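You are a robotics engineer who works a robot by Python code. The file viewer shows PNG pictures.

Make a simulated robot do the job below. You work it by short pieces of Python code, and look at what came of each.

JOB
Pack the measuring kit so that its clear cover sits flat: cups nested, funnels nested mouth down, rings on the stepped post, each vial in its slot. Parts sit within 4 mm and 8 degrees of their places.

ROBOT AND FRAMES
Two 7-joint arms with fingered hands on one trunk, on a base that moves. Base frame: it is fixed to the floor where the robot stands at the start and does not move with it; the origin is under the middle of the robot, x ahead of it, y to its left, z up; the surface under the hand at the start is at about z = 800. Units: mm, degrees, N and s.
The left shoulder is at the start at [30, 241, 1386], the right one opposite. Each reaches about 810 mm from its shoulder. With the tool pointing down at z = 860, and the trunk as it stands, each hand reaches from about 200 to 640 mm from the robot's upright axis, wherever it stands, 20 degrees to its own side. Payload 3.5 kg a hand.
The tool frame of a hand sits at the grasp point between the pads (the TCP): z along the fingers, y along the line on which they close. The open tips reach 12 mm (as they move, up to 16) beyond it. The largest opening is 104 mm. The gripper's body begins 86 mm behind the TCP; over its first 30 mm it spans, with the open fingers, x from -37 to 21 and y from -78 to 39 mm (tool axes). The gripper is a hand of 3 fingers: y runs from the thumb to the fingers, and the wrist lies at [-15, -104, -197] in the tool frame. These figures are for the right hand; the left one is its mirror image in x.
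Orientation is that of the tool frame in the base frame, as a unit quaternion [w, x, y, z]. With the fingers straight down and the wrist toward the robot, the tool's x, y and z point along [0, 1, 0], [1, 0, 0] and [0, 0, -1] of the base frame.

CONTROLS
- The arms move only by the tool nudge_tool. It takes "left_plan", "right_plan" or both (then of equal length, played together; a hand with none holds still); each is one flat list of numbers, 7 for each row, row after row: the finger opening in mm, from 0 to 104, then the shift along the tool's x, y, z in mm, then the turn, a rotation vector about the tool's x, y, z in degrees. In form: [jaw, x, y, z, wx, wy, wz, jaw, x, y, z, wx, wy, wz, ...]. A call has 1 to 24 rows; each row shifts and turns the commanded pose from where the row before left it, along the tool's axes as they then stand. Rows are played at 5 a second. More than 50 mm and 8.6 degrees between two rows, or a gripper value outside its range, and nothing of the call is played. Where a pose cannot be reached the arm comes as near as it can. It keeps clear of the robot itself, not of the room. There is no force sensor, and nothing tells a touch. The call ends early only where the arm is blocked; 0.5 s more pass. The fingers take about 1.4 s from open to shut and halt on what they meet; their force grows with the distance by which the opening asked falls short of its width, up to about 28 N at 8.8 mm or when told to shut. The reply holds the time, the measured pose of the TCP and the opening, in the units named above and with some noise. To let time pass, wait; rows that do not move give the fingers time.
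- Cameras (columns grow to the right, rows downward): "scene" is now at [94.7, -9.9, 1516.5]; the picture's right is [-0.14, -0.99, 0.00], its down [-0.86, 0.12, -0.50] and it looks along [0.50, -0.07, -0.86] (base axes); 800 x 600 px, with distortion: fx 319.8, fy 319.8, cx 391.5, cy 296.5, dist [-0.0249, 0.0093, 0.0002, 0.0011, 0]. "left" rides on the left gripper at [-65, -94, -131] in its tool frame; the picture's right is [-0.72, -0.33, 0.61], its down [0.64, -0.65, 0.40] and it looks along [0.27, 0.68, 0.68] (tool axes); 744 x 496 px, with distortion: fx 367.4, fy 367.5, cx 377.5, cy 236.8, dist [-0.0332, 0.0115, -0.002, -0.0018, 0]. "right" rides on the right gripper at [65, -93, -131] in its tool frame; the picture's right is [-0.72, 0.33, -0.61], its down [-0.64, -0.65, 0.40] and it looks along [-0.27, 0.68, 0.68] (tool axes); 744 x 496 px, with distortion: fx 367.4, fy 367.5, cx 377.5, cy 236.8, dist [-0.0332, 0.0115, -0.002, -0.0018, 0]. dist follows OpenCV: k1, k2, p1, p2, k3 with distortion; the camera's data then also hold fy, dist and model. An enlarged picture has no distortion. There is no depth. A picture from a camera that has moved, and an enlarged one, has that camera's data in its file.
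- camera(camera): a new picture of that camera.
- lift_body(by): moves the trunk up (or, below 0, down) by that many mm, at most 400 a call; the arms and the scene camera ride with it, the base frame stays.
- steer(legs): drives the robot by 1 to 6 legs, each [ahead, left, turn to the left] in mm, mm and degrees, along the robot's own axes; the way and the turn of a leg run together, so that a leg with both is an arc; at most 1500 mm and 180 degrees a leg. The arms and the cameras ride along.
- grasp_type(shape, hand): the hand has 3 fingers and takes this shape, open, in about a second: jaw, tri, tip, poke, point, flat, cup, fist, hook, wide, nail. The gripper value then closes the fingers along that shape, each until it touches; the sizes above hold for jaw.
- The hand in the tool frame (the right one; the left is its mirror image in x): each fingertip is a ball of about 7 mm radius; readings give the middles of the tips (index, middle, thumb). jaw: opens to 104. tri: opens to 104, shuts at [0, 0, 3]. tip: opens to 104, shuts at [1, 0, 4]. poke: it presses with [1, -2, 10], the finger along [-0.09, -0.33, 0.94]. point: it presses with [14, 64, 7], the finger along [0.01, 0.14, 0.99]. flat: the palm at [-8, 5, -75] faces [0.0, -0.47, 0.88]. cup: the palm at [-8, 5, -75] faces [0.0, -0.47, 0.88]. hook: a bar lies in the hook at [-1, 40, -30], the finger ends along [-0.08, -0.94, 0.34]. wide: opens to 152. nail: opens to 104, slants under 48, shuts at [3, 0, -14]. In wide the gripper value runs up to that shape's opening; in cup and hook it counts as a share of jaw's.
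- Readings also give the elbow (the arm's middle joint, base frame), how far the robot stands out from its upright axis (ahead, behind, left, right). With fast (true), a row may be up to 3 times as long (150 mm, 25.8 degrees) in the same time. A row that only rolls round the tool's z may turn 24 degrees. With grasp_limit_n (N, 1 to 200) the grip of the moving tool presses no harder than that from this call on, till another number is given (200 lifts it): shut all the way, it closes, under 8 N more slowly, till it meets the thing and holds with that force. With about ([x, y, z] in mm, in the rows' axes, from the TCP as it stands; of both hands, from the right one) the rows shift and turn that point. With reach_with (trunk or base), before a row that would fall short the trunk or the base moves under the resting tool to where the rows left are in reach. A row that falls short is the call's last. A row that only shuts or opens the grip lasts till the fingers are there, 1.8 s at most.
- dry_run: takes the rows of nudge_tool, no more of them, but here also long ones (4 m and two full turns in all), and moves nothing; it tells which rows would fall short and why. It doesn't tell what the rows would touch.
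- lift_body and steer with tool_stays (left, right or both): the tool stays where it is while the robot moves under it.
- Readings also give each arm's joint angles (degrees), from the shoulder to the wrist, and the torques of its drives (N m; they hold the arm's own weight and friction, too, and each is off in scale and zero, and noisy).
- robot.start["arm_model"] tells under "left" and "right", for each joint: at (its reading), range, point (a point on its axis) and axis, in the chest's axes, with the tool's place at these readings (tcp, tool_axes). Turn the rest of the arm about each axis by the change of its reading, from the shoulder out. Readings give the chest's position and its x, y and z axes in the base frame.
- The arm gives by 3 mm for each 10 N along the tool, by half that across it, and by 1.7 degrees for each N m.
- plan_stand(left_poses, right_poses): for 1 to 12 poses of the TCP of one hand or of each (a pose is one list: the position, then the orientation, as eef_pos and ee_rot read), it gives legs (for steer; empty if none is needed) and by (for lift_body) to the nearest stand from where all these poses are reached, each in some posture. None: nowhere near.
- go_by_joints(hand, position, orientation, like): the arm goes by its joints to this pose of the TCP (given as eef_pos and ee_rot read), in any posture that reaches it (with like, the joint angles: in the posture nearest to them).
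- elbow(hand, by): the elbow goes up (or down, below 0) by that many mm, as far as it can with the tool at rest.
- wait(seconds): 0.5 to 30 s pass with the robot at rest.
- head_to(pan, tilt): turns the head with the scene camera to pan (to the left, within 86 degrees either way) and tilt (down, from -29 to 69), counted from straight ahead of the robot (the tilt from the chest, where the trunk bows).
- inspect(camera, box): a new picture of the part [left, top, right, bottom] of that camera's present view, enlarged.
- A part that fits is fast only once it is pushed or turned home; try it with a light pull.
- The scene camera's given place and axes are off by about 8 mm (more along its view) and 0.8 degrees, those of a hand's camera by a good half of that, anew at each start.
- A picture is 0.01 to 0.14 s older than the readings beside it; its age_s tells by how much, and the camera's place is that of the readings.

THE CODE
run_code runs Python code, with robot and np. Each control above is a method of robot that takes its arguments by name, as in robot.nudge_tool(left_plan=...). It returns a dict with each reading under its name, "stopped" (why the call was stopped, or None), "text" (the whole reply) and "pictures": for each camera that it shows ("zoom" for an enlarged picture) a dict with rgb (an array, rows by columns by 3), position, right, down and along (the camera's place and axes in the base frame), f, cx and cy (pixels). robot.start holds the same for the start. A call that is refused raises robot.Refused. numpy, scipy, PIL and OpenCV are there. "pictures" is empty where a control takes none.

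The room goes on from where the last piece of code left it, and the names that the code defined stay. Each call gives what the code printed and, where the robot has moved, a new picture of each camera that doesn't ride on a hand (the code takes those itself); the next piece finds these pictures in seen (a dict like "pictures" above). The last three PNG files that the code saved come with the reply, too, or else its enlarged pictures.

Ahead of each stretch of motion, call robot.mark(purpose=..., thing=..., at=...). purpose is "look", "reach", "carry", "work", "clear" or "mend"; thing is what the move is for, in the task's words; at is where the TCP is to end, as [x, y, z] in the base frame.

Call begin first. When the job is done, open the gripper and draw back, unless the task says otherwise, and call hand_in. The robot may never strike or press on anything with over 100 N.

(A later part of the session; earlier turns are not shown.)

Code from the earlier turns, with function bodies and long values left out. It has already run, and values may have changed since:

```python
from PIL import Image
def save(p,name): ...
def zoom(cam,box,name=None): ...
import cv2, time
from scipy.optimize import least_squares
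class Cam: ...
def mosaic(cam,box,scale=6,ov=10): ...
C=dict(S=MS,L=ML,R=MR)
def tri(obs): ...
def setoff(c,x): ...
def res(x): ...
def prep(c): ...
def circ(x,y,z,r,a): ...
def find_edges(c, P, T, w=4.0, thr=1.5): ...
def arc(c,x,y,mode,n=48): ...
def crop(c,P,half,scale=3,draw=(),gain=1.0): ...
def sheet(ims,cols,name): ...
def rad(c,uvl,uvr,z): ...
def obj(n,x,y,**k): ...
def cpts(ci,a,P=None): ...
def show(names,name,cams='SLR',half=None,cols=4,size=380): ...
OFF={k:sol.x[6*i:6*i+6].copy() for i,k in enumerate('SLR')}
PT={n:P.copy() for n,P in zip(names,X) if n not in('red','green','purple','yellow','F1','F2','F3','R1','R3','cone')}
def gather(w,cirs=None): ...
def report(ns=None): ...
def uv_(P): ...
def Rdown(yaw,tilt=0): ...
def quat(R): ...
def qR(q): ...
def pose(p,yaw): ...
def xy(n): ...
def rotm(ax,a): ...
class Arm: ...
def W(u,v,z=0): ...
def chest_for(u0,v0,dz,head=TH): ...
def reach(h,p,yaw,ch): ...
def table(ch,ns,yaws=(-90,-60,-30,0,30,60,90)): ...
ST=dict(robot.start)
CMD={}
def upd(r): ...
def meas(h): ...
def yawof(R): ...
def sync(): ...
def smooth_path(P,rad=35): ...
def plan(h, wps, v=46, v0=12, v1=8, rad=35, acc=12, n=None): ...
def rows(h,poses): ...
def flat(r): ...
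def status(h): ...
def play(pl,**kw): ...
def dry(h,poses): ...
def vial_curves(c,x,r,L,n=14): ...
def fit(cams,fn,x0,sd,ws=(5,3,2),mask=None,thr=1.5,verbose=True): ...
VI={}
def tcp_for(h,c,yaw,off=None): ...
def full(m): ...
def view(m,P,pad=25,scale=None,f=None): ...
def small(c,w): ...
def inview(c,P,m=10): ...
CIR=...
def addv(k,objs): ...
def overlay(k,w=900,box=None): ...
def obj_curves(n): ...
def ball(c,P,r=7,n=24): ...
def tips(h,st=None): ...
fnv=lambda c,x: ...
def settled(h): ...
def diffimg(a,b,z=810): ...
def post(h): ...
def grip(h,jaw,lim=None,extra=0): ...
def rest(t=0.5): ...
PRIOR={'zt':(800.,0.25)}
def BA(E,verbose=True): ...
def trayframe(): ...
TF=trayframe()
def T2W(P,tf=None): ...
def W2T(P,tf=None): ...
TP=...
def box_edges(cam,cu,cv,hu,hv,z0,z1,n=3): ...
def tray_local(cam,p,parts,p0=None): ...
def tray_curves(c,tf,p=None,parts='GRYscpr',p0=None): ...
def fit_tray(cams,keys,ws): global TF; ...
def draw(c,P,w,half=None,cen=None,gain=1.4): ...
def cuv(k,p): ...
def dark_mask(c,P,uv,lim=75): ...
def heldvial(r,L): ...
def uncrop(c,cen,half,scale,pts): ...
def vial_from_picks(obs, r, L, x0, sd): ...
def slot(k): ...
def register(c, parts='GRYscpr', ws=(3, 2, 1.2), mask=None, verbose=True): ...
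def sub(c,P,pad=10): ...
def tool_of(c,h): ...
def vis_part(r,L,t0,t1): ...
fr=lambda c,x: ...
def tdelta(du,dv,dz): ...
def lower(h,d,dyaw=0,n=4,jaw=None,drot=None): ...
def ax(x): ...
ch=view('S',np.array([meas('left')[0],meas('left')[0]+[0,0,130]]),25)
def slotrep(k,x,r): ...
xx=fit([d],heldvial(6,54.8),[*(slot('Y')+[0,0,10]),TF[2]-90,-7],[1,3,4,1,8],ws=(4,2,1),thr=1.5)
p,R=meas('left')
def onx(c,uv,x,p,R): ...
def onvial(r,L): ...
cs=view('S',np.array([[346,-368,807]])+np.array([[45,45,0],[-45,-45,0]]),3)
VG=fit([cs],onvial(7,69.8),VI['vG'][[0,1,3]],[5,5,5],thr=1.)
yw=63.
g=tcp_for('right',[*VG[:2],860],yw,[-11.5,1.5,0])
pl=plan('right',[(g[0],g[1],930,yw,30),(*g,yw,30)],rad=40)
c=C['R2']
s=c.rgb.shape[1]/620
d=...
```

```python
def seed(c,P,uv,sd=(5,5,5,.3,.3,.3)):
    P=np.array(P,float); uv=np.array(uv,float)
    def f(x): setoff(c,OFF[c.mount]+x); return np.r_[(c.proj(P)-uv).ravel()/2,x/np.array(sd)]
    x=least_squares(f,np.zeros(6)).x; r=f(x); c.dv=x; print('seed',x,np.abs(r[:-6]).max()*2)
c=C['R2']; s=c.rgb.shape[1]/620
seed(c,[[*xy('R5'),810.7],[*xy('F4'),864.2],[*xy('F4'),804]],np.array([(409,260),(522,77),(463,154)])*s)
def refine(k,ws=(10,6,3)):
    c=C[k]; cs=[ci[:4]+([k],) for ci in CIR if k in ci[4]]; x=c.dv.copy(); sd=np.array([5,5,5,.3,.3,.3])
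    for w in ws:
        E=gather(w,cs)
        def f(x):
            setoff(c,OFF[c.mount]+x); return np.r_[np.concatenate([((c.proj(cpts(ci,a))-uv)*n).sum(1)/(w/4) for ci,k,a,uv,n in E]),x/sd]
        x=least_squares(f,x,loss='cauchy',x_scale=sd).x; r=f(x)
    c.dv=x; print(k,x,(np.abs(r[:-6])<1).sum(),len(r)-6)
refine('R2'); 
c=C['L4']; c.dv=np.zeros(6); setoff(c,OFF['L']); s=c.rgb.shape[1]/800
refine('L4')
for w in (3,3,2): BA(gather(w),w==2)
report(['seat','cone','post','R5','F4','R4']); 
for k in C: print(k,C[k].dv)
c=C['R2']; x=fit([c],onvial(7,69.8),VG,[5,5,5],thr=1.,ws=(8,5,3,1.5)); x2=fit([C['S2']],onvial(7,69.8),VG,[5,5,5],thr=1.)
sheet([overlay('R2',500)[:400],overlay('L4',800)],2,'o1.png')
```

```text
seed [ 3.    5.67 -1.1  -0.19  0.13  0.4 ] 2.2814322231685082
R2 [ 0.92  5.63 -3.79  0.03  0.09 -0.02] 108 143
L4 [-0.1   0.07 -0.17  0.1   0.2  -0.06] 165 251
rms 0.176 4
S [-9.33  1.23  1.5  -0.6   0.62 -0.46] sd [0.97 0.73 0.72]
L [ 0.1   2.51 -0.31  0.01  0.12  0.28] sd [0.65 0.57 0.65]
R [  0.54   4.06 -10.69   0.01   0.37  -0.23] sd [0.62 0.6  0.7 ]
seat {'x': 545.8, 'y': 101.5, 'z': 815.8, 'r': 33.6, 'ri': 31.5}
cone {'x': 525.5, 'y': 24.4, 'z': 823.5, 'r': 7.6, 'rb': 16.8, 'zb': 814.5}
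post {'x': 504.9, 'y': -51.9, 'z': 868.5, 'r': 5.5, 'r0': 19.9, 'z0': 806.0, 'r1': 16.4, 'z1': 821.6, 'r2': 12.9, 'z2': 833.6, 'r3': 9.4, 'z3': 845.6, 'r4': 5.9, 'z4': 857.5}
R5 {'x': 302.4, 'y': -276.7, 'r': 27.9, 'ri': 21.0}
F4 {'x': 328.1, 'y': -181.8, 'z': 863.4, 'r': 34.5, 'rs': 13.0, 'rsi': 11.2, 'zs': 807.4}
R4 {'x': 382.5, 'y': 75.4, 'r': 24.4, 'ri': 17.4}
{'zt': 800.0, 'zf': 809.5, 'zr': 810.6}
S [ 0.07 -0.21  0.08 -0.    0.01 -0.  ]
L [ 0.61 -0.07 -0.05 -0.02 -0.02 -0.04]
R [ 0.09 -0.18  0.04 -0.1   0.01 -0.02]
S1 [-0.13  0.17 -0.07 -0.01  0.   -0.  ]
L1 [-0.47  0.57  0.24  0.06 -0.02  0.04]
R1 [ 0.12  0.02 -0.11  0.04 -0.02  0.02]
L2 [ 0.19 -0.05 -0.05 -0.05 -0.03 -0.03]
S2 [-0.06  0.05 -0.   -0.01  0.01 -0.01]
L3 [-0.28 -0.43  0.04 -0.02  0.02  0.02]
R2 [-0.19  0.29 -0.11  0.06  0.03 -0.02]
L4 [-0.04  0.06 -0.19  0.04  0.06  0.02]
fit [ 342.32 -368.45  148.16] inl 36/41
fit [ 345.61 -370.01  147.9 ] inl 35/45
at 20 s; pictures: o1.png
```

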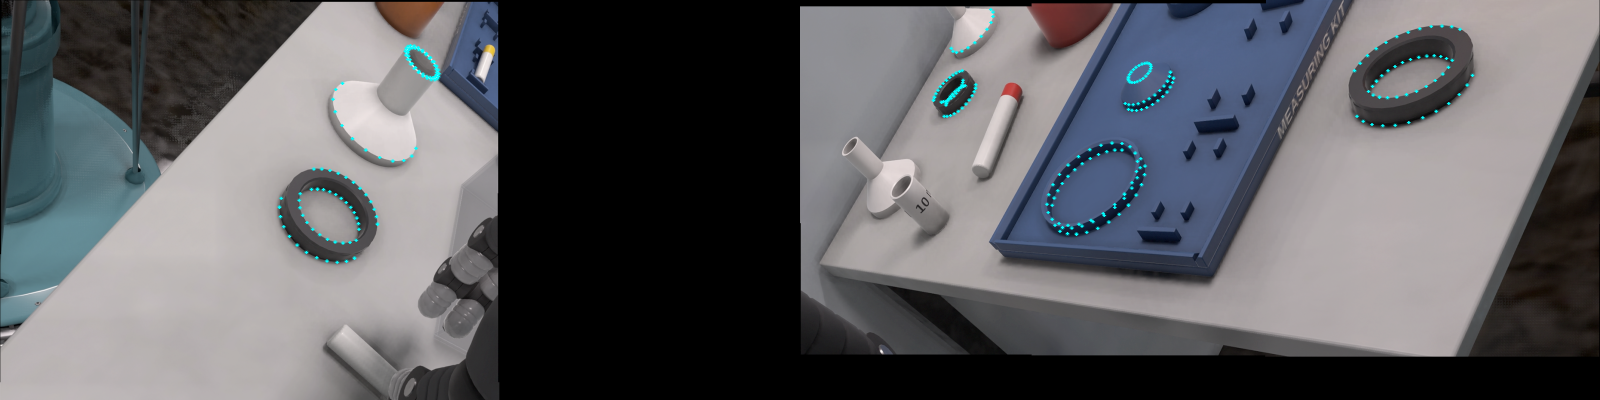

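```python
TF=np.r_[(xy('seat')+xy('post'))/2+[0.2,-0.3],-15.1]
fit_tray([C[k] for k in('L','L1','L2','S','S2','L4')],['zf','us','seatv','postv'],(2,1.2,1)); print(TF,{k:round(TP[k],2) for k in['zf','us','seatv','postv']})
VG=np.array([341.9,-368.0,148.1])
yw=62.; g=tcp_for('right',[*VG[:2],810.5],yw,[-11,1.0,0]); print(g,(PT['cNR']-g)@Rdown(yw))
robot.mark(purpose='reach',thing='green vial',at=flat(g))
lower('right',g-CMD['right'][0],yw-63,5,jaw=28)
p,R=CMD['right']; play({'right':[(p,R,0)]*5},grasp_limit_n=10); p,R=post('right')
c=view('R',np.vstack([tips('right'),p]),70); cs=view('S',np.vstack([tips('right'),p+[0,0,80]]),20)
sheet([crop(c,p+[0,0,-5],240,1.1,[ball(c,t) for t in p+np.array(ST['right_fingertips'])@R.T],1.3),crop(cs,p+[0,0,30],240,1.1,[],1.3)],2,'o1.png')
```

```text
[525.67  24.4  -15.19] {'zf': 809.31, 'us': -66.88, 'seatv': 80.02, 'postv': -79.1}
[ 331.72 -363.72  810.5 ] [-29.16  47.41 -63.12]
5 rows
right pos [ 332.5 -363.9  811.5] yaw 62.1 err [ 0.78 -0.18  1.  ] rot [-0.11  0.03  0.12] w 29.5 tips [[5.8, 21.1, 4.0], [-10.9, 21.0, 3.3], [0.3, -22.7, 3.3]] t 21.4
5 rows
right pos [ 332.8 -364.   811.3] yaw 62.0 err [ 1.08 -0.28  0.8 ] rot [ 0.08 -0.14 -0.02] w 8.9 tips [[5.9, 10.7, 3.3], [-10.9, 7.9, 3.5], [0.0, -14.7, 2.4]] t 22.9
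 settled [ 332.66 -365.    812.  ] err [ 0.95 -1.28  1.5 ] rot [ 0.04 -0.09  0.04]
at 23 s; pictures: scene, o1.png
```

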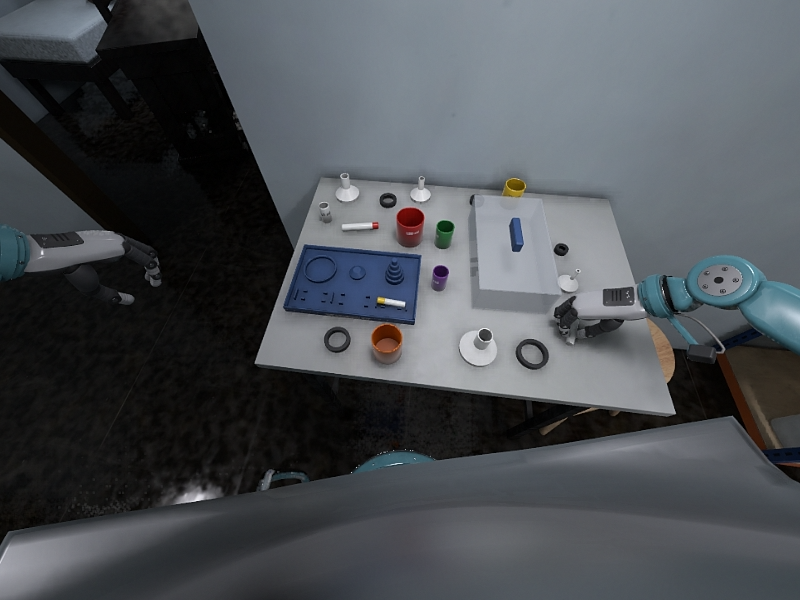

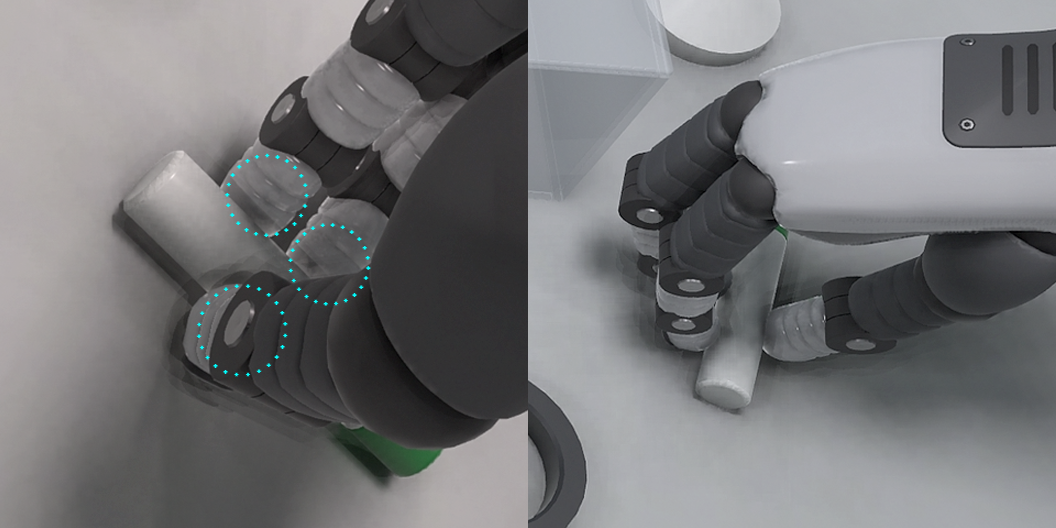

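```python
def tool_mask(h,poly_t):
    pass
cen=p+[0,0,-5]
o=uncrop(c,cen,240,1.1,[(186,153),(222,190),(124,205),(195,297),(345,430),(395,472),(440,450),(152,176)])
pt,Rt=tool_of(c,'right')
x=vial_from_picks([(c,o[:7],o[7],1)],7,70,[*VG[:2],807,VG[2],0],[4,4,0.5,5,2]); print((x[:3]-pt)@Rt,x[3]-90-yawof(Rt))
offG=(x[:3]-pt)@Rt; dyG=x[3]-90-yawof(Rt)
yw=TF[2]-dyG; g=tcp_for('right',slot('G')+[0,0,7+16],yw,offG+[0,0,1]); p,R=CMD['right']; print(g,yw)
pl=plan('right',[(p[0],p[1],905,62,0),(400,-120,915,25,0),(g[0]-4,g[1]-10,895,yw,0),(*g,yw,0)],rad=[35,150,35])
print(dry('right',pl))
```

```text
picks [ 338.42 -373.95  809.52  144.31   -7.  ] rms 9.19
[-9.28 -5.21  2.49] -7.730856477344602
[487.49 124.13 835.8 ] -7.454179347454323
every row is in reach
right fingertips at the last pose, as now bent (base frame): [[498.0, 128.0, 831.0], [493.0, 112.0, 831.0], [472.0, 125.0, 832.0]]
at 23 s; pictures: scene
```

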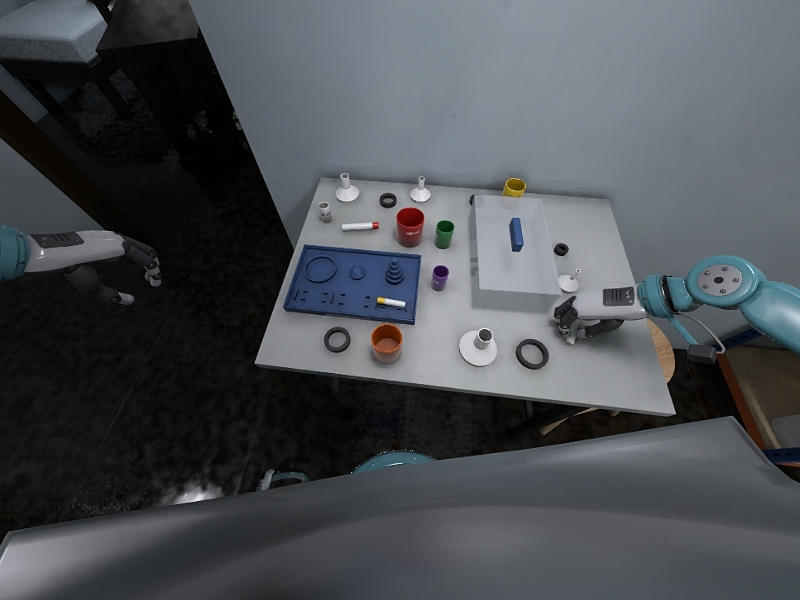

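```python
x=vial_from_picks([(c,o[[0,1,2,3,5]],o[7],1)],7,70,[*VG[:2],807,VG[2],0],[4,4,0.1,5,0.2])
def vis_parts(r,L,segs):
    def fn(c,x):
        P,T=vial_curves(c,x,r,L,70); s=np.r_[np.tile(np.linspace(-L/2+3,L/2-3,70),2),[L/2]*7,[-L/2]*7]; side=np.r_[[1]*70,[-1]*70,[0]*14]
        k=np.zeros(len(s),bool)
        for t0,t1,sd in segs: k|=(s>=t0)&(s<=t1)&((side==sd)|(sd==0))
        return P[k],T[k]
    return fn
fn=vis_parts(7,69.8,[(16,36,0),(-36,-24,0)])
x=fit([c],fn,x,[3,3,0.3,4,0.3],ws=(2,1.2,0.8),thr=0.8)
offG=(x[:3]-pt)@Rt; dyG=x[3]-90-yawof(Rt); print(offG,dyG)
sheet([crop(c,cen,240,1.1,[heldvial(7,69.8)(c,x)[0]],1.3),crop(cs,p+[0,0,30],240,1.1,[heldvial(7,69.8)(cs,x)[0]],1.3)],2,'o1.png')
```

```text
picks [ 338.55 -373.98  807.01  145.37    0.02] rms 2.92
fit [ 340.03 -372.89  804.79  145.06    0.02] inl 52/56
[-10.2   -3.52   7.22] -6.986736741378664
at 23 s; pictures: o1.png
```

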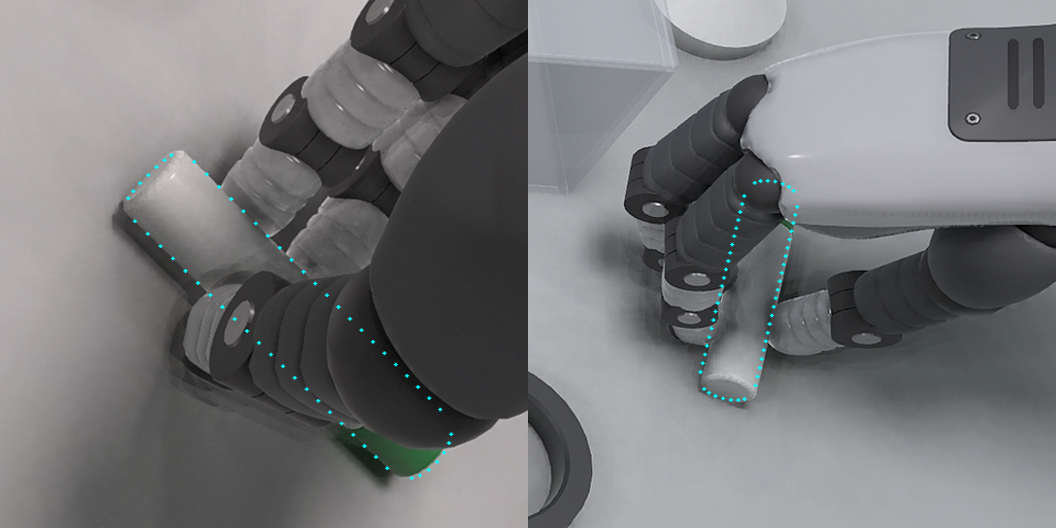

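```python
offG=np.array([-10.,-3.8,6.8]); yw=TF[2]+7.0; g=tcp_for('right',slot('G')+[0,0,7+15],yw,offG); p,R=CMD['right']
robot.mark(purpose='carry',thing='green vial',at=flat(g))
pl=plan('right',[(p[0],p[1],910,62,0),(400,-120,915,25,0),(g[0]-4,g[1]-10,895,yw,0),(*g,yw,0)],rad=[40,150,35],v=42,v0=9)
play({'right':pl}); p,R=post('right')
def hview(m,P,pad=15,scale=3,parts='GRYscpr'):
    c=view(m,P,pad,scale=scale); register(c,parts); return c
c=hview('R',T2W([[-100,130,809],[-100,20,809],[20,130,809],[-40,20,809],[20,60,809]]))
cl=hview('L',T2W([[-100,130,809],[-100,20,809],[40,130,809],[40,0,809],[-66,76,850]]),5,scale=5)
pt,Rt=tool_of(c,'right'); print('tool',pt,pt-CMD['right'][0])
x0=[*(pt+Rt@offG),yawof(Rt)+90-7,0]
xx=fit([c],fn,x0,[3,3,3,4,4],ws=(3,2,1,0.6),thr=1.2); slotrep('G',xx,7); print('tool',(xx[:3]-pt)@Rt)
cen=slot('G')+[0,0,15]
sheet([crop(c,cen,250,1.2,[fn(c,xx)[0]],1.3),crop(cl,cen,200,1.5,[heldvial(7,69.8)(cl,xx)[0][::3]],1.3)],2,'o1.png')
```

```text
19 rows
right pos [485.6 124.2 837.2] yaw -8.2 err [-0.71 -0.76 -0.91] rot [ 0.25  0.06 -0.  ] w 7.6 tips [[5.9, 10.7, 3.3], [-10.9, 7.4, 3.1], [-0.3, -13.1, 3.3]] t 27.3
 settled [485.55 121.95 839.32] err [-0.76 -3.02  1.21] rot [0.05 0.   0.12]
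reg R [ 2.21  0.96 -1.76 -0.01  0.45 -0.08] inl 40/55
reg L [-0.69  1.42 -0.98 -0.02 -0.02  0.11] inl 73/81
tool [483.91 121.54 840.62] [-2.4  -3.43  2.51]
fit [478.11 112.88 833.37  75.76   1.49] inl 64/66
G off [-2.2  -3.42 17.06] yaw 0.9 pitch 1.5
tool [-9.42 -4.52  7.21]
at 27 s; pictures: scene, o1.png
```

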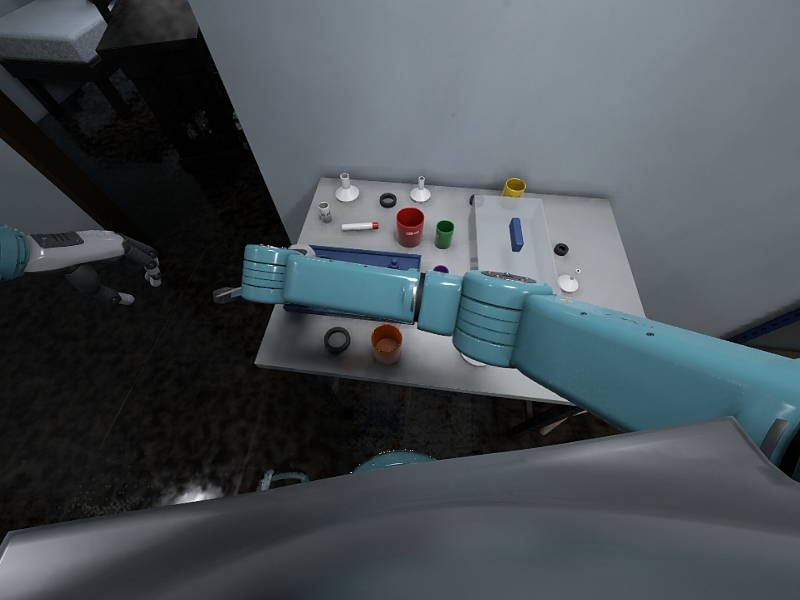

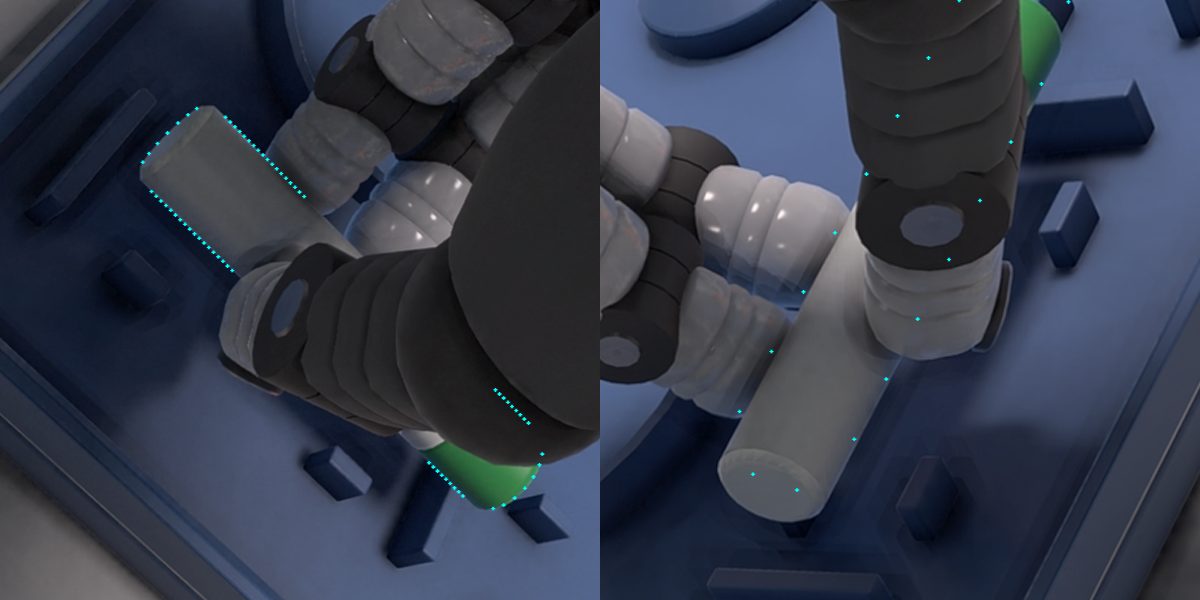

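```python
sheet([crop(c,cen,330,1.05,[tray_curves(c,TF)[0]],1.8),crop(cl,cen,330,1.05,[tray_curves(cl,TF)[0]],1.8)],2,'o1.png')
```

```text
at 27 s; pictures: o1.png
```

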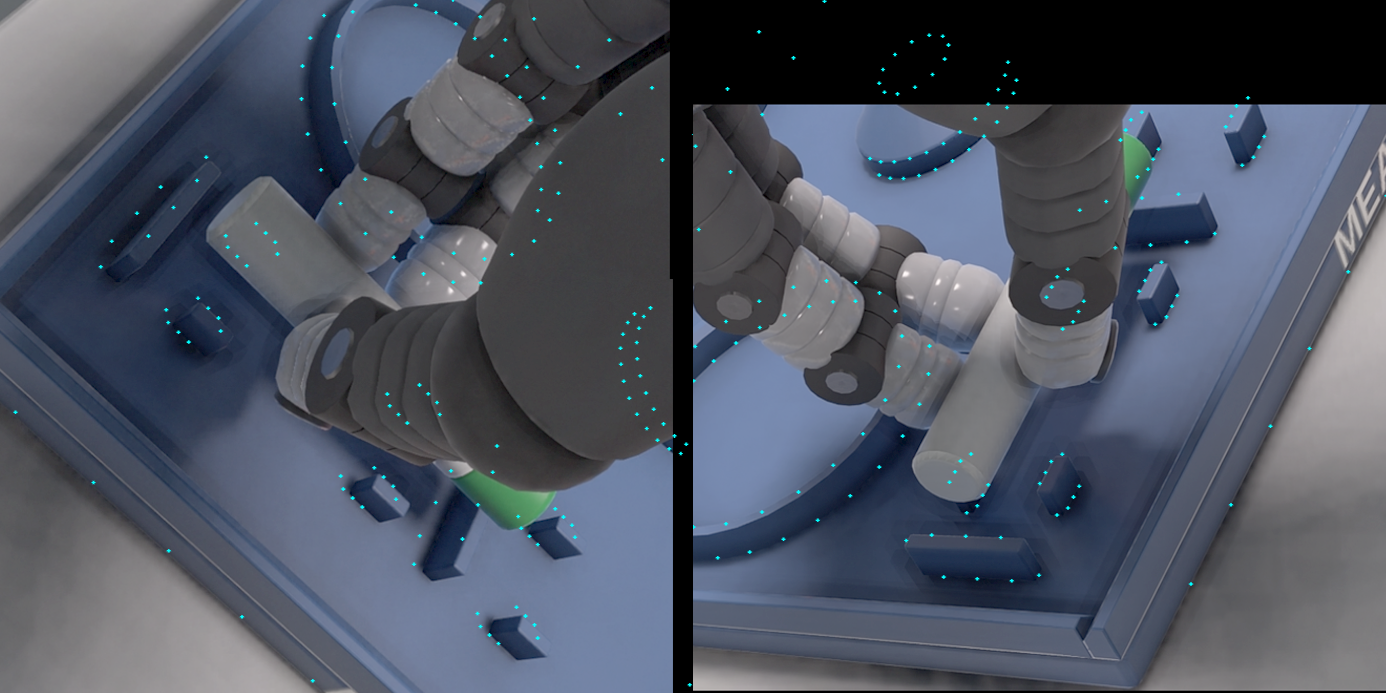

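```python
def grads(c,s=1.6):
    if not hasattr(c,'gr'):
        g=prep(c); g=np.stack([cv2.GaussianBlur(a,(0,0),s) for a in g])
        c.gr=(np.stack([cv2.Sobel(a,cv2.CV_32F,1,0)/8 for a in g],-1),np.stack([cv2.Sobel(a,cv2.CV_32F,0,1)/8 for a in g],-1))
    return c.gr
def bluemask(c):
    if not hasattr(c,'bm'):
        a=cv2.GaussianBlur(c.rgb,(0,0),1.5).astype(np.float32); c.bm=(a[...,2]>1.22*a[...,0]+2)&(a[...,1]<0.9*a[...,2])
    return c.bm
def coarse(c,P,T,rng=(5,5,1.5),step=0.4,zstep=0.75,mask=None,clip=2.0,pen=0.004):
    gx,gy=grads(c); H,Wd=c.rgb.shape[:2]; u=c.proj(P); t=c.proj(P+0.1*T)-u; t/=np.linalg.norm(t,axis=1)[:,None]; n=np.stack([-t[:,1],t[:,0]],1)
    J=np.stack([c.proj(P+e)-u for e in np.eye(3)],-1)
    D=np.stack(np.meshgrid(np.arange(-rng[0],rng[0]+.01,step),np.arange(-rng[1],rng[1]+.01,step),np.arange(-rng[2],rng[2]+.01,zstep),indexing='ij'),-1).reshape(-1,3)
    q=np.rint(u[None]+np.einsum('pij,dj->dpi',J,D)).astype(int); X=q[...,0].clip(0,Wd-1); Y=q[...,1].clip(0,H-1)
    ax_,ay_=gx[Y,X],gy[Y,X]
    gn=np.sqrt(((ax_*n[None,:,0,None]+ay_*n[None,:,1,None])**2).mean(-1)); gt=np.sqrt(((ax_*t[None,:,0,None]+ay_*t[None,:,1,None])**2).mean(-1))
    s=np.tanh(np.maximum(gn-gt,0)/clip)
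    if mask is not None: s=s*mask[Y,X]
    s=s.sum(1); s=s*(1-pen*np.linalg.norm(D,axis=1)); return D[s.argmax()],s.max()
def register(c,parts='GRYscpr',ws=(1.5,1.2,0.8),verbose=True,extra=None):
    setoff(c,OFF[c.mount]); P,T=tray_curves(c,TF,parts=parts); k=inview(c,P); P,T=P[k],T[k]; bm=bluemask(c)
    d,sc=coarse(c,P,T,mask=bm); x=np.r_[-(c.R0@d),0,0,0]; sd=np.array([1.5,1.5,1.5,.15,.15,.15])
    if c.mount=='S': sd=np.array([1,1,.6,.05,.05,.05])
    for w in ws:
        setoff(c,OFF[c.mount]+x); ppm=c.f/np.mean((P-c.pos)@c.R[2]); idx,uv,n=find_edges(c,P,T,max(2.,w*ppm/2.5),0.7)
        k=bm[uv[:,1].astype(int),uv[:,0].astype(int)]; idx,uv,n=idx[k],uv[k],n[k]
        def f(x):
            setoff(c,OFF[c.mount]+x); return np.r_[((c.proj(P[idx])-uv)*n).sum(1)/ppm/(0.2*w),x/sd]
        x=least_squares(f,x,loss='cauchy',x_scale=sd).x
    r=f(x)[:-6]*0.2*w; c.dv=x
    if verbose: print('reg',c.mount,x,'coarse',d,'inl %d/%d'%((np.abs(r)<0.25).sum(),len(r)))
    return P
register(c); register(cl)
pt,Rt=tool_of(c,'right'); print('tool',pt,pt-CMD['right'][0])
x0=[*(pt+Rt@offG),yawof(Rt)+90-7,0]
xx=fit([c],fn,x0,[3,3,3,4,4],ws=(3,2,1,0.6),thr=1.2); slotrep('G',xx,7)
xx=fit([c,cl],fn,xx,[3,3,3,4,4],ws=(2,1,0.6),thr=1.2); slotrep('G',xx,7); print('tool',(xx[:3]-pt)@Rt)
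sheet([crop(c,cen,280,1.0,[fn(c,xx)[0][::2],tray_curves(c,TF)[0]],1.7),crop(cl,cen,240,1.17,[fn(cl,xx)[0][::2]],1.5)],2,'o1.png')
```

```text
reg R [-0.82 -3.33 -1.86  0.72  0.07  0.13] coarse [ 1.   -1.8  -0.75] inl 54/63
reg L [-0.73  1.5  -0.93 -0.03 -0.02  0.11] coarse [ 0.6 -1.8 -1.5] inl 73/83
tool [484.68 124.06 840.68] [-1.63 -0.9   2.57]
fit [478.76 115.38 833.56  75.3    0.83] inl 64/66
G off [-2.22 -0.84 17.25] yaw 0.5 pitch 0.8
fit [480.58 114.44 830.53  71.76  -4.37] inl 94/100
G off [-0.22 -1.27 14.21] yaw -3.1 pitch -4.4
tool [-10.08  -2.55  10.22]
at 27 s; pictures: o1.png
```

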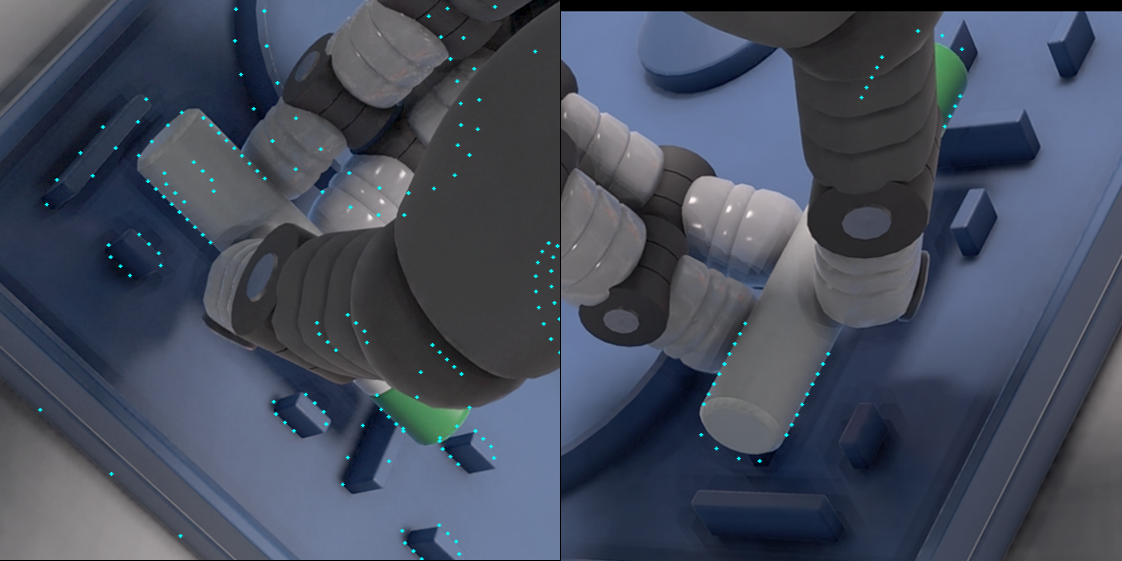

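```python
def box_edges(cam,cu,cv,hu,hv,z0,z1,n=3):
    P=[];T=[]; fu={s:(cam[0]-(cu+s*hu))*s for s in(1,-1)}; fv={s:(cam[1]-(cv+s*hv))*s for s in(1,-1)}
    def tt(h): return np.linspace(-0.7,0.7,int(max(1,h*0.9))) if h>2 else np.zeros(1)
    for s in(1,-1):
        t=tt(hv); m=len(t)
        for z in([z0,z1-0.15] if fu[s]>25 else [z1-0.15] if fu[s]<-5 else []):
            P.append(np.c_[np.full(m,cu+s*hu),cv+t*hv,np.full(m,z)]); T.append(np.tile([0,1,0],(m,1)))
        t=tt(hu); m=len(t)
        for z in([z0,z1-0.15] if fv[s]>25 else [z1-0.15] if fv[s]<-5 else []):
            P.append(np.c_[cu+t*hu,np.full(m,cv+s*hv),np.full(m,z)]); T.append(np.tile([1,0,0],(m,1)))
        for s2 in(1,-1):
            if (fu[s]>25 and fv[s2]<-5) or (fu[s]<-5 and fv[s2]>25):
                P.append(np.c_[np.full(2,cu+s*(hu-.1)),np.full(2,cv+s2*(hv-.1)),z0+(z1-z0)*np.array([.33,.67])]); T.append(np.tile([0,0,1],(2,1)))
    return P,T
def rob(r): return r/np.sqrt(np.sqrt(1+r**4/4+r**2))   # saturating residual
def register(c,parts='GRYscpr',ws=(1.5,1.2,0.8),verbose=True,rng=(5,5,2.25)):
    setoff(c,OFF[c.mount]); P,T=tray_curves(c,TF,parts=parts); k=inview(c,P); P,T=P[k],T[k]; bm=bluemask(c)
    d,sc=coarse(c,P,T,rng=rng,mask=bm,clip=1.2); x=np.r_[-(c.R0@d),0,0,0]; sd=np.array([1.5,1.5,1.5,.12,.12,.12])
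    if c.mount=='S': sd=np.array([1,1,.6,.05,.05,.05])
    for w in ws:
        setoff(c,OFF[c.mount]+x); ppm=c.f/np.mean((P-c.pos)@c.R[2]); idx,uv,n=find_edges(c,P,T,max(2.,w*ppm/2.5),0.7)
        k=bm[uv[:,1].astype(int),uv[:,0].astype(int)]; idx,uv,n=idx[k],uv[k],n[k]
        def g(x): setoff(c,OFF[c.mount]+x); return ((c.proj(P[idx])-uv)*n).sum(1)/ppm
        x=least_squares(lambda x:np.r_[rob(g(x)/(0.25*w)),x/sd],x,x_scale=sd).x
    r=g(x); c.dv=x
    if verbose: print('reg',c.mount,x,'coarse',d,'inl %d/%d'%((np.abs(r)<0.25).sum(),len(r)))
    return P
def fit(cams,fn,x0,sd,ws=(5,3,2),mask=None,thr=1.5,verbose=True,xs=None):
    x0=np.array(x0,float); x=x0.copy() if xs is None else np.array(xs,float); sd=np.array(sd,float)
    for w in ws:
        E=[]
        for c in cams:
            P,T=fn(c,x); ppm=c.f/np.mean((P-c.pos)@c.R[2]); idx,uv,n=find_edges(c,P,T,max(2.,w*ppm/2.5),thr)
            if mask is not None and len(idx): k=mask(c,P[idx],uv); idx,uv,n=idx[k],uv[k],n[k]
            if len(idx): E.append((c,idx,uv,n,ppm))
        g=lambda x: np.concatenate([((c.proj(fn(c,x)[0][idx])-uv)*n).sum(1)/ppm for c,idx,uv,n,ppm in E])
        x=least_squares(lambda x:np.r_[rob(g(x)/(0.2*w)),(x-x0)/sd],x,x_scale=np.minimum(sd,1)).x
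    r=g(x)
    if verbose: print('fit',x,'inl %d/%d'%((np.abs(r)<0.2).sum(),len(r)))
    return x
register(c,'GRYcpr'); register(cl,'GRYcpr')
pt,Rt=tool_of(c,'right'); print('tool',pt,pt-CMD['right'][0])
x0=[*(pt+Rt@offG),yawof(Rt)+90-7,0]
xx=fit([c],fn,x0,[3,3,3,4,4],ws=(3,2,1,0.6),thr=1.2); slotrep('G',xx,7)
x2=fit([cl],fn,x0,[3,3,3,1,1],ws=(3,2,1,0.6),thr=1.2); slotrep('G',x2,7)
sheet([crop(c,cen,280,1.15,[fn(c,xx)[0][::2],tray_curves(c,TF)[0]],1.7),crop(cl,cen,240,1.34,[fn(cl,xx)[0][::2],tray_curves(cl,TF)[0]],1.5)],2,'o1.png')
```

```text
reg R [-1.27 -0.63 -0.15  0.01  0.08  0.  ] coarse [-0.2  -1.    0.75] inl 82/94
reg L [-0.15  1.63 -0.85 -0.05  0.06  0.11] coarse [ 1.   -3.   -2.25] inl 120/129
tool [485.54 123.47 838.74] [-0.77 -1.49  0.62]
fit [479.69 114.81 831.61  75.46   0.91] inl 62/65
G off [-1.17 -1.14 15.29] yaw 0.6 pitch 0.9
fit [479.83 115.39 831.41  74.9   -0.09] inl 56/60
G off [-1.19 -0.55 15.1 ] yaw 0.1 pitch -0.1
at 27 s; pictures: o1.png
```

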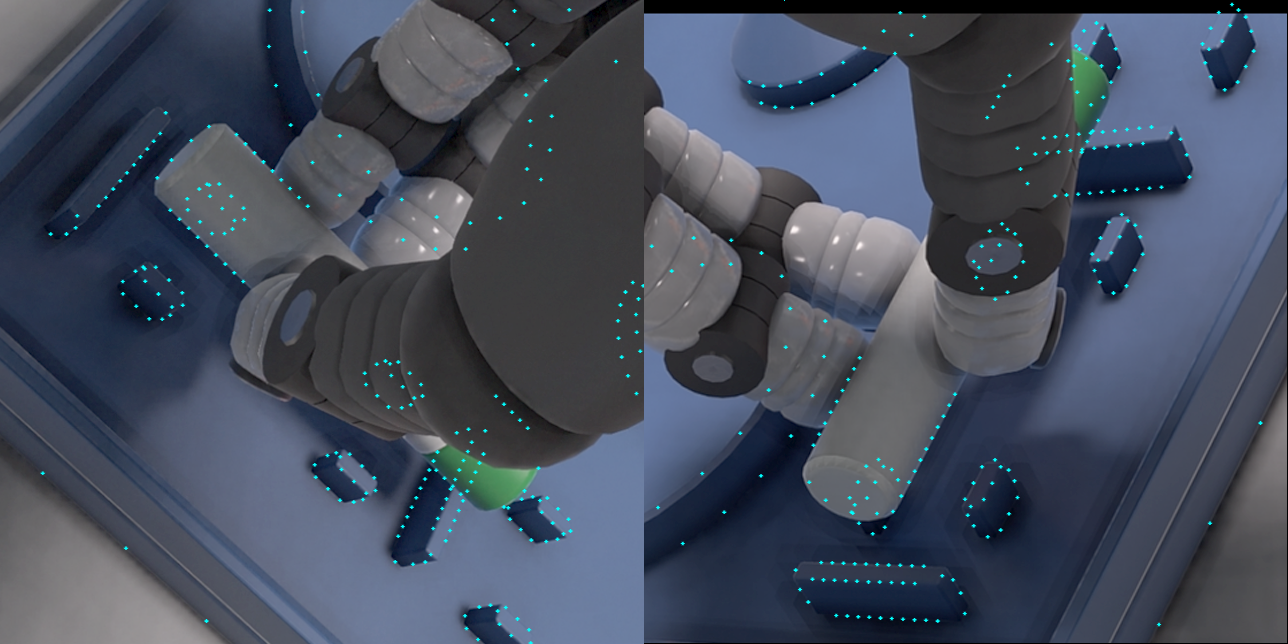

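```python
d_=tdelta(1.2,0.85,-5.5)
robot.mark(purpose='carry',thing='green vial',at=flat(CMD['right'][0]+tdelta(1.2,0.85,-11.5)))
lower('right',d_,-0.4,2)
def measG(x0):
    global c,cl
    c=hview('R',T2W([[-100,130,809],[-100,20,809],[20,130,809],[-40,20,809],[20,60,809]]),parts='GRYcpr')
    cl=hview('L',T2W([[-100,130,809],[-100,20,809],[40,130,809],[40,0,809],[-66,76,850]]),5,scale=5,parts='GRYcpr')
    xx=fit([c],fn,x0,[3,3,3,4,4],ws=(3,2,1,0.6),thr=1.2,verbose=False); slotrep('G',xx,7)
    x2=fit([cl],fn,xx,[3,3,3,1,1],ws=(3,2,1,0.6),thr=1.2,verbose=False); slotrep('G',x2,7)
    sheet([crop(c,cen,280,0.8,[fn(c,xx)[0][::3]],1.7),crop(cl,cen,240,0.93,[fn(cl,xx)[0][::3]],1.5)],2,'o1.png')
    return xx
xx=measG(xx+np.r_[d_,-0.4,0])
```

```text
2 rows
right pos [485.9 124.7 831.2] yaw -8.8 err [-1.79 -0.77 -1.41] rot [ 0.09  0.07 -0.18] w 7.6 tips [[5.9, 10.7, 3.3], [-10.9, 7.4, 3.1], [-0.3, -13.1, 3.3]] t 28.0
reg R [-0.03 -0.04 -1.62 -0.05  0.03  0.04] coarse [ 1.4 -1.  -1.5] inl 81/94
reg L [-0.25  1.71 -0.8  -0.06  0.05  0.1 ] coarse [ 1.   -3.   -2.25] inl 105/115
G off [-0.86  0.32 11.95] yaw 1.2 pitch 2.3
G off [-2.08  1.64 12.74] yaw 1.8 pitch 2.1
at 28 s; pictures: scene, o1.png
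```

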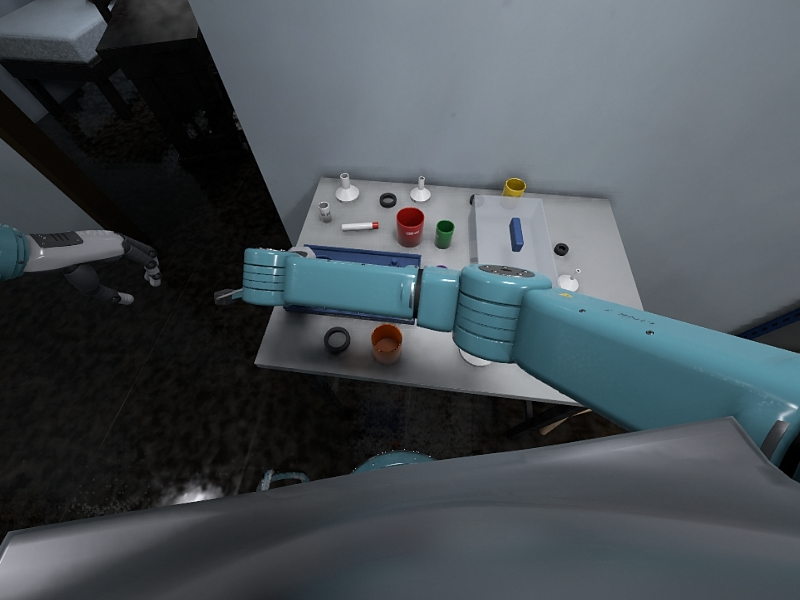

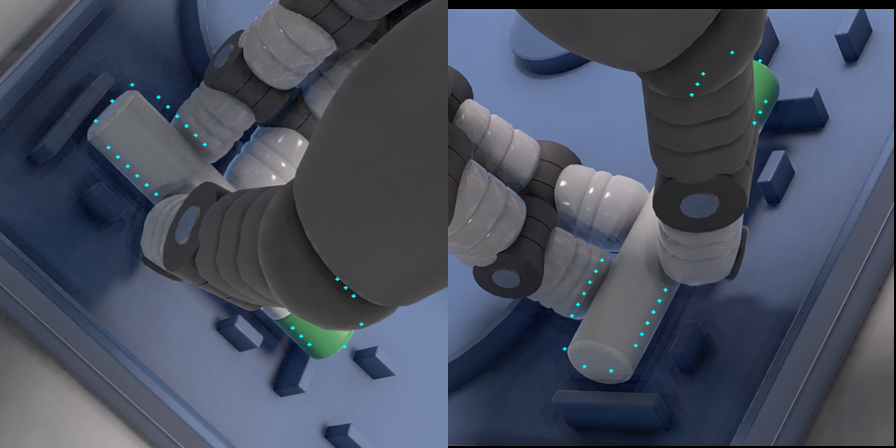

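```python
offG=(np.array([479.69,114.81,831.61])-pt)@Rt; dyG=75.3-90-yawof(Rt); print(offG,dyG)
def measG(new=True):
    global c,cl
    if new:
        c=hview('R',T2W([[-100,130,809],[-100,20,809],[20,130,809],[-40,20,809],[20,60,809]]),parts='GRYcpr')
        cl=hview('L',T2W([[-100,130,809],[-100,20,809],[40,130,809],[40,0,809],[-66,76,850]]),5,scale=5,parts='GRYcpr')
    pt,Rt=tool_of(c,'right'); print('tool',pt,pt-CMD['right'][0]); x0=np.array([*(pt+Rt@offG),yawof(Rt)+90+dyG,0.5]); slotrep('G',x0,7)
    xx=fit([c],fn,x0,[1,1,1,2,3],ws=(2,1,0.6),thr=1.2); slotrep('G',xx,7)
    x2=fit([cl],fn,xx,[2,2,2,1,1],ws=(3,2,1,0.6),thr=1.2); slotrep('G',x2,7)
    sheet([crop(c,cen,280,0.8,[fn(c,xx)[0][::3]],1.7),crop(cl,cen,240,0.93,[fn(cl,xx)[0][::3]],1.5)],2,'o1.png')
    return xx
xx=measG(False)
```

```text
[-9.41 -4.57  7.12] -6.658445565987206
tool [486.01 124.26 832.4 ] [-1.67 -1.21 -0.21]
G off [-1.01 -0.24  8.96] yaw -0.1 pitch 0.5
fit [480.29 115.6  824.99  75.15   1.14] inl 63/65
G off [-0.8  -0.23  8.67] yaw 0.3 pitch 1.1
fit [479.95 116.56 825.56  74.5    0.15] inl 58/59
G off [-1.38  0.61  9.25] yaw -0.3 pitch 0.1
at 28 s; pictures: o1.png
```

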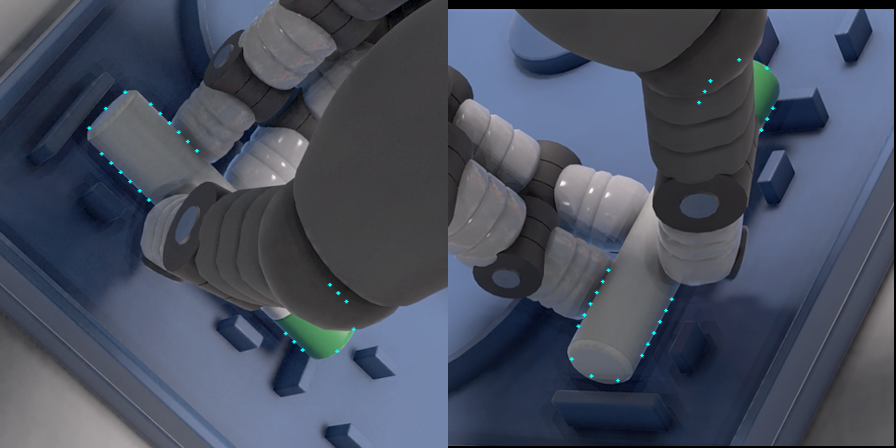

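```python
lower('right',tdelta(1.0,-0.1,-5.5),0,2)
xx=measG()
```

```text
2 rows
right pos [487.4 125.  826.5] yaw -8.8 err [-1.23 -0.11 -0.61] rot [ 0.09  0.07 -0.18] w 7.6 tips [[6.1, 9.5, 3.9], [-10.9, 7.4, 3.1], [-0.3, -13.1, 3.3]] t 28.9
reg R [-0.56 -0.5   0.36 -0.08  0.07  0.08] coarse [-0.2 -1.   0. ] inl 75/89
reg L [-0.33  1.43 -0.8  -0.02  0.04  0.09] coarse [ 0.6 -2.6 -1.5] inl 102/111
tool [487.47 124.29 827.03] [-1.16 -0.82 -0.09]
G off [0.38 0.19 3.58] yaw -0.1 pitch 0.5
fit [481.6  115.72 819.65  75.55   1.99] inl 62/66
G off [0.43 0.24 3.34] yaw 0.7 pitch 2.0
fit [481.38 116.75 820.11  75.28   1.54] inl 54/57
G off [-0.05  1.17  3.79] yaw 0.5 pitch 1.5
at 29 s; pictures: scene, o1.png
```

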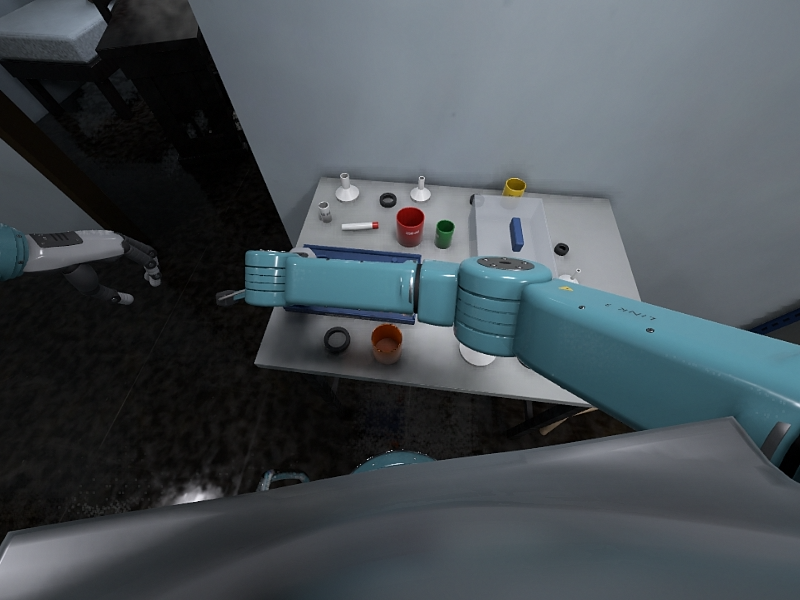

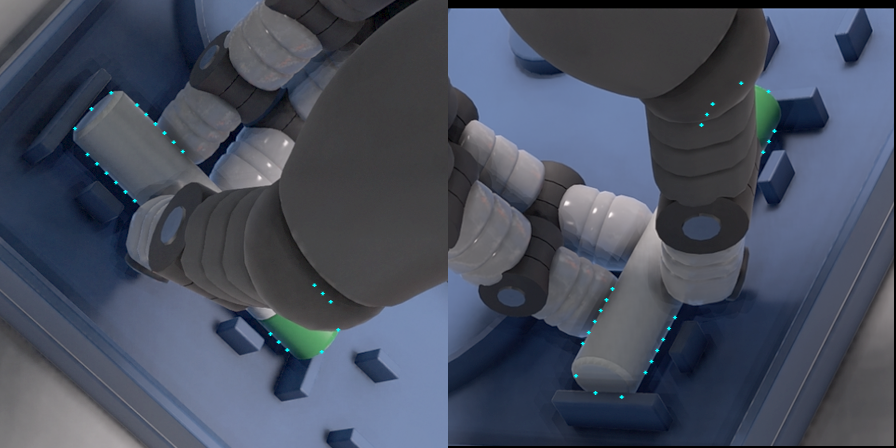

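```python
p,R=CMD['right']; y=yawof(R)
robot.mark(purpose='clear',thing='green vial',at=flat(p+[0,0,25]))
play({'right':[(p,R,24)]*3})
tipm=np.array(ST['right_fingertips'][1])
g=tcp_for('right',T2W([TP['us']-0.3,-44.0,834.5])[0],y,tipm)
robot.mark(purpose='mend',thing='yellow vial',at=flat(g))
play({'right':plan('right',[(p[0],p[1],856,y,24),(g[0]+2,g[1]+10,856,y,24),(*g,y,24)],rad=[20,20],v=36)})
c=hview('R',T2W([[-100,130,809],[-100,-90,809],[20,130,809],[-40,-90,809],[40,0,809]]),parts='GRYcpr')
pt,Rt=tool_of(c,'right'); tm=pt+Rt@np.array(ST['right_fingertips'][1]); print('mid tip',W2T(tm))
xx=fit([c],heldvial(7,69.8),[*(slot('G')+[0,0,7]),TF[2]+90,0],[2,2,1,2,3],ws=(3,2,1),thr=1.2); slotrep('G',xx,7)
xY=[*(slot('Y')+tdelta(-.3,.8,10.1)),TF[2]-90,-8.6]
sheet([crop(c,slot('G')+[0,0,7],150,1.6,[],1.5),crop(c,tm,200,1.2,[heldvial(6,54.8)(c,xY)[0],ball(c,tm)],1.5)],2,'o1.png')
```

```text
3 rows
right pos [487.5 125.2 826.5] yaw -8.8 err [-1.13  0.09 -0.61] rot [ 0.01  0.16 -0.18] w 22.0 tips [[5.9, 19.1, 3.9], [-11.0, 19.5, 3.9], [-0.3, -20.0, 3.1]] t 30.6
8 rows
right pos [431.4  13.4 837.8] yaw -8.8 err [-0.27  0.08 -0.6 ] rot [ 0.09  0.07 -0.18] w 22.0 tips [[5.9, 19.1, 3.9], [-11.0, 19.5, 3.9], [-0.3, -20.0, 3.1]] t 32.6
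reg R [-1.08 -0.63 -0.1  -0.04 -0.1  -0.06] coarse [-1. -1.  0.] inl 179/206
mid tip [[-68.2  -45.78 834.82]]
fit [481.51 115.22 816.55  73.75  -1.13] inl 53/58
G off [ 0.48 -0.27  0.23] yaw -1.1 pitch -1.1
at 33 s; pictures: scene, o1.png
```

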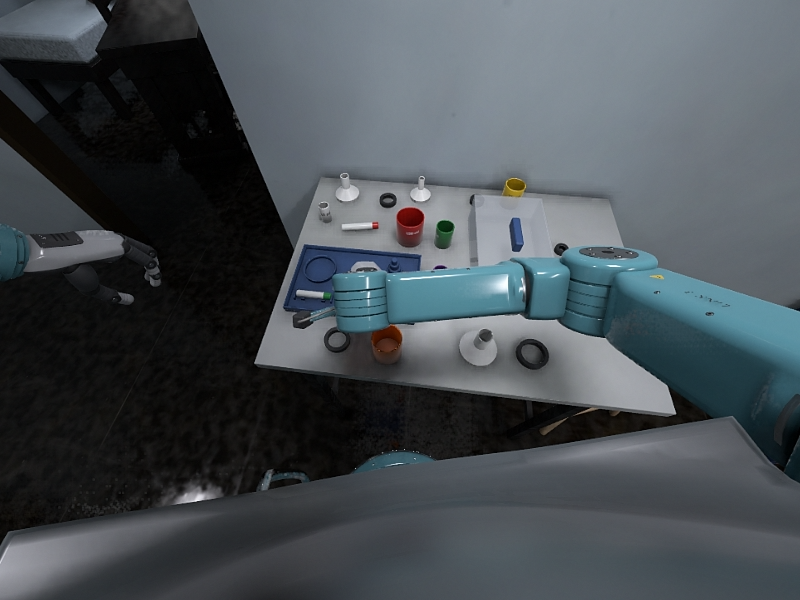

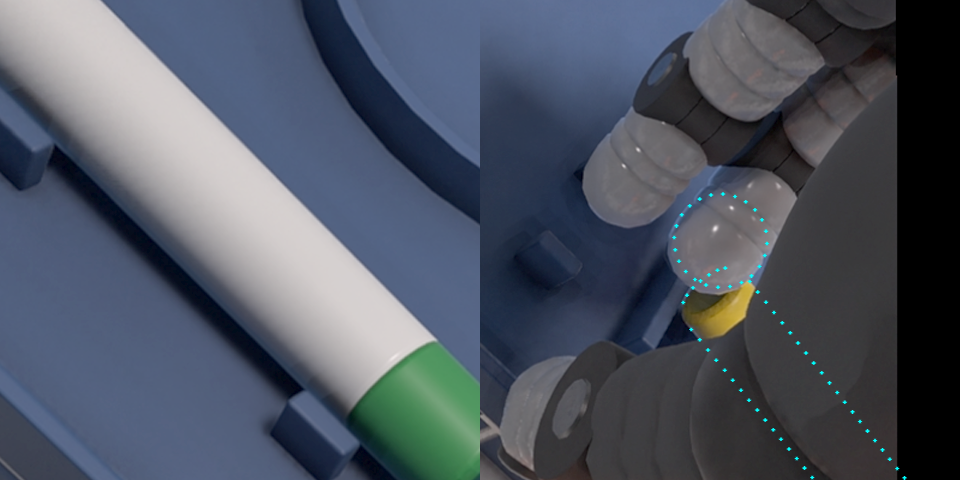

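```python
p,R=CMD['right']
robot.mark(purpose='mend',thing='yellow vial',at=flat(p+tdelta(1,-5.4,-2.8)))
play({'right':[(p+tdelta(1,-2,-1.8),R,24),(p+tdelta(1,-4,-2.4),R,24),(p+tdelta(1,-5.4,-2.8),R,24)]})
c=hview('R',T2W([[-100,130,809],[-100,-90,809],[20,130,809],[-40,-90,809],[40,0,809]]),parts='GRYcpr')
pt,Rt=tool_of(c,'right'); tm=pt+Rt@np.array(ST['right_fingertips'][1]); print('mid tip',W2T(tm))
xY0=[*(slot('Y')+tdelta(0,0,6)),TF[2]-90,0]
sheet([crop(c,tm,150,1.6,[heldvial(6,54.8)(c,xY0)[0],ball(c,tm)],1.5)],1,'o1.png')
```

```text
3 rows
right pos [428.7   7.5 835.3] yaw -8.8 err [-2.52 -0.35 -0.3 ] rot [ 0.09  0.07 -0.18] w 22.0 tips [[5.9, 19.1, 3.9], [-11.0, 19.5, 3.9], [-0.3, -20.0, 3.1]] t 33.5
reg R [-1.19 -1.03 -0.03 -0.05 -0.09 -0.11] coarse [-1.4 -1.4  0. ] inl 207/244
mid tip [[-67.65 -50.88 832.38]]
at 34 s; pictures: scene, o1.png
```

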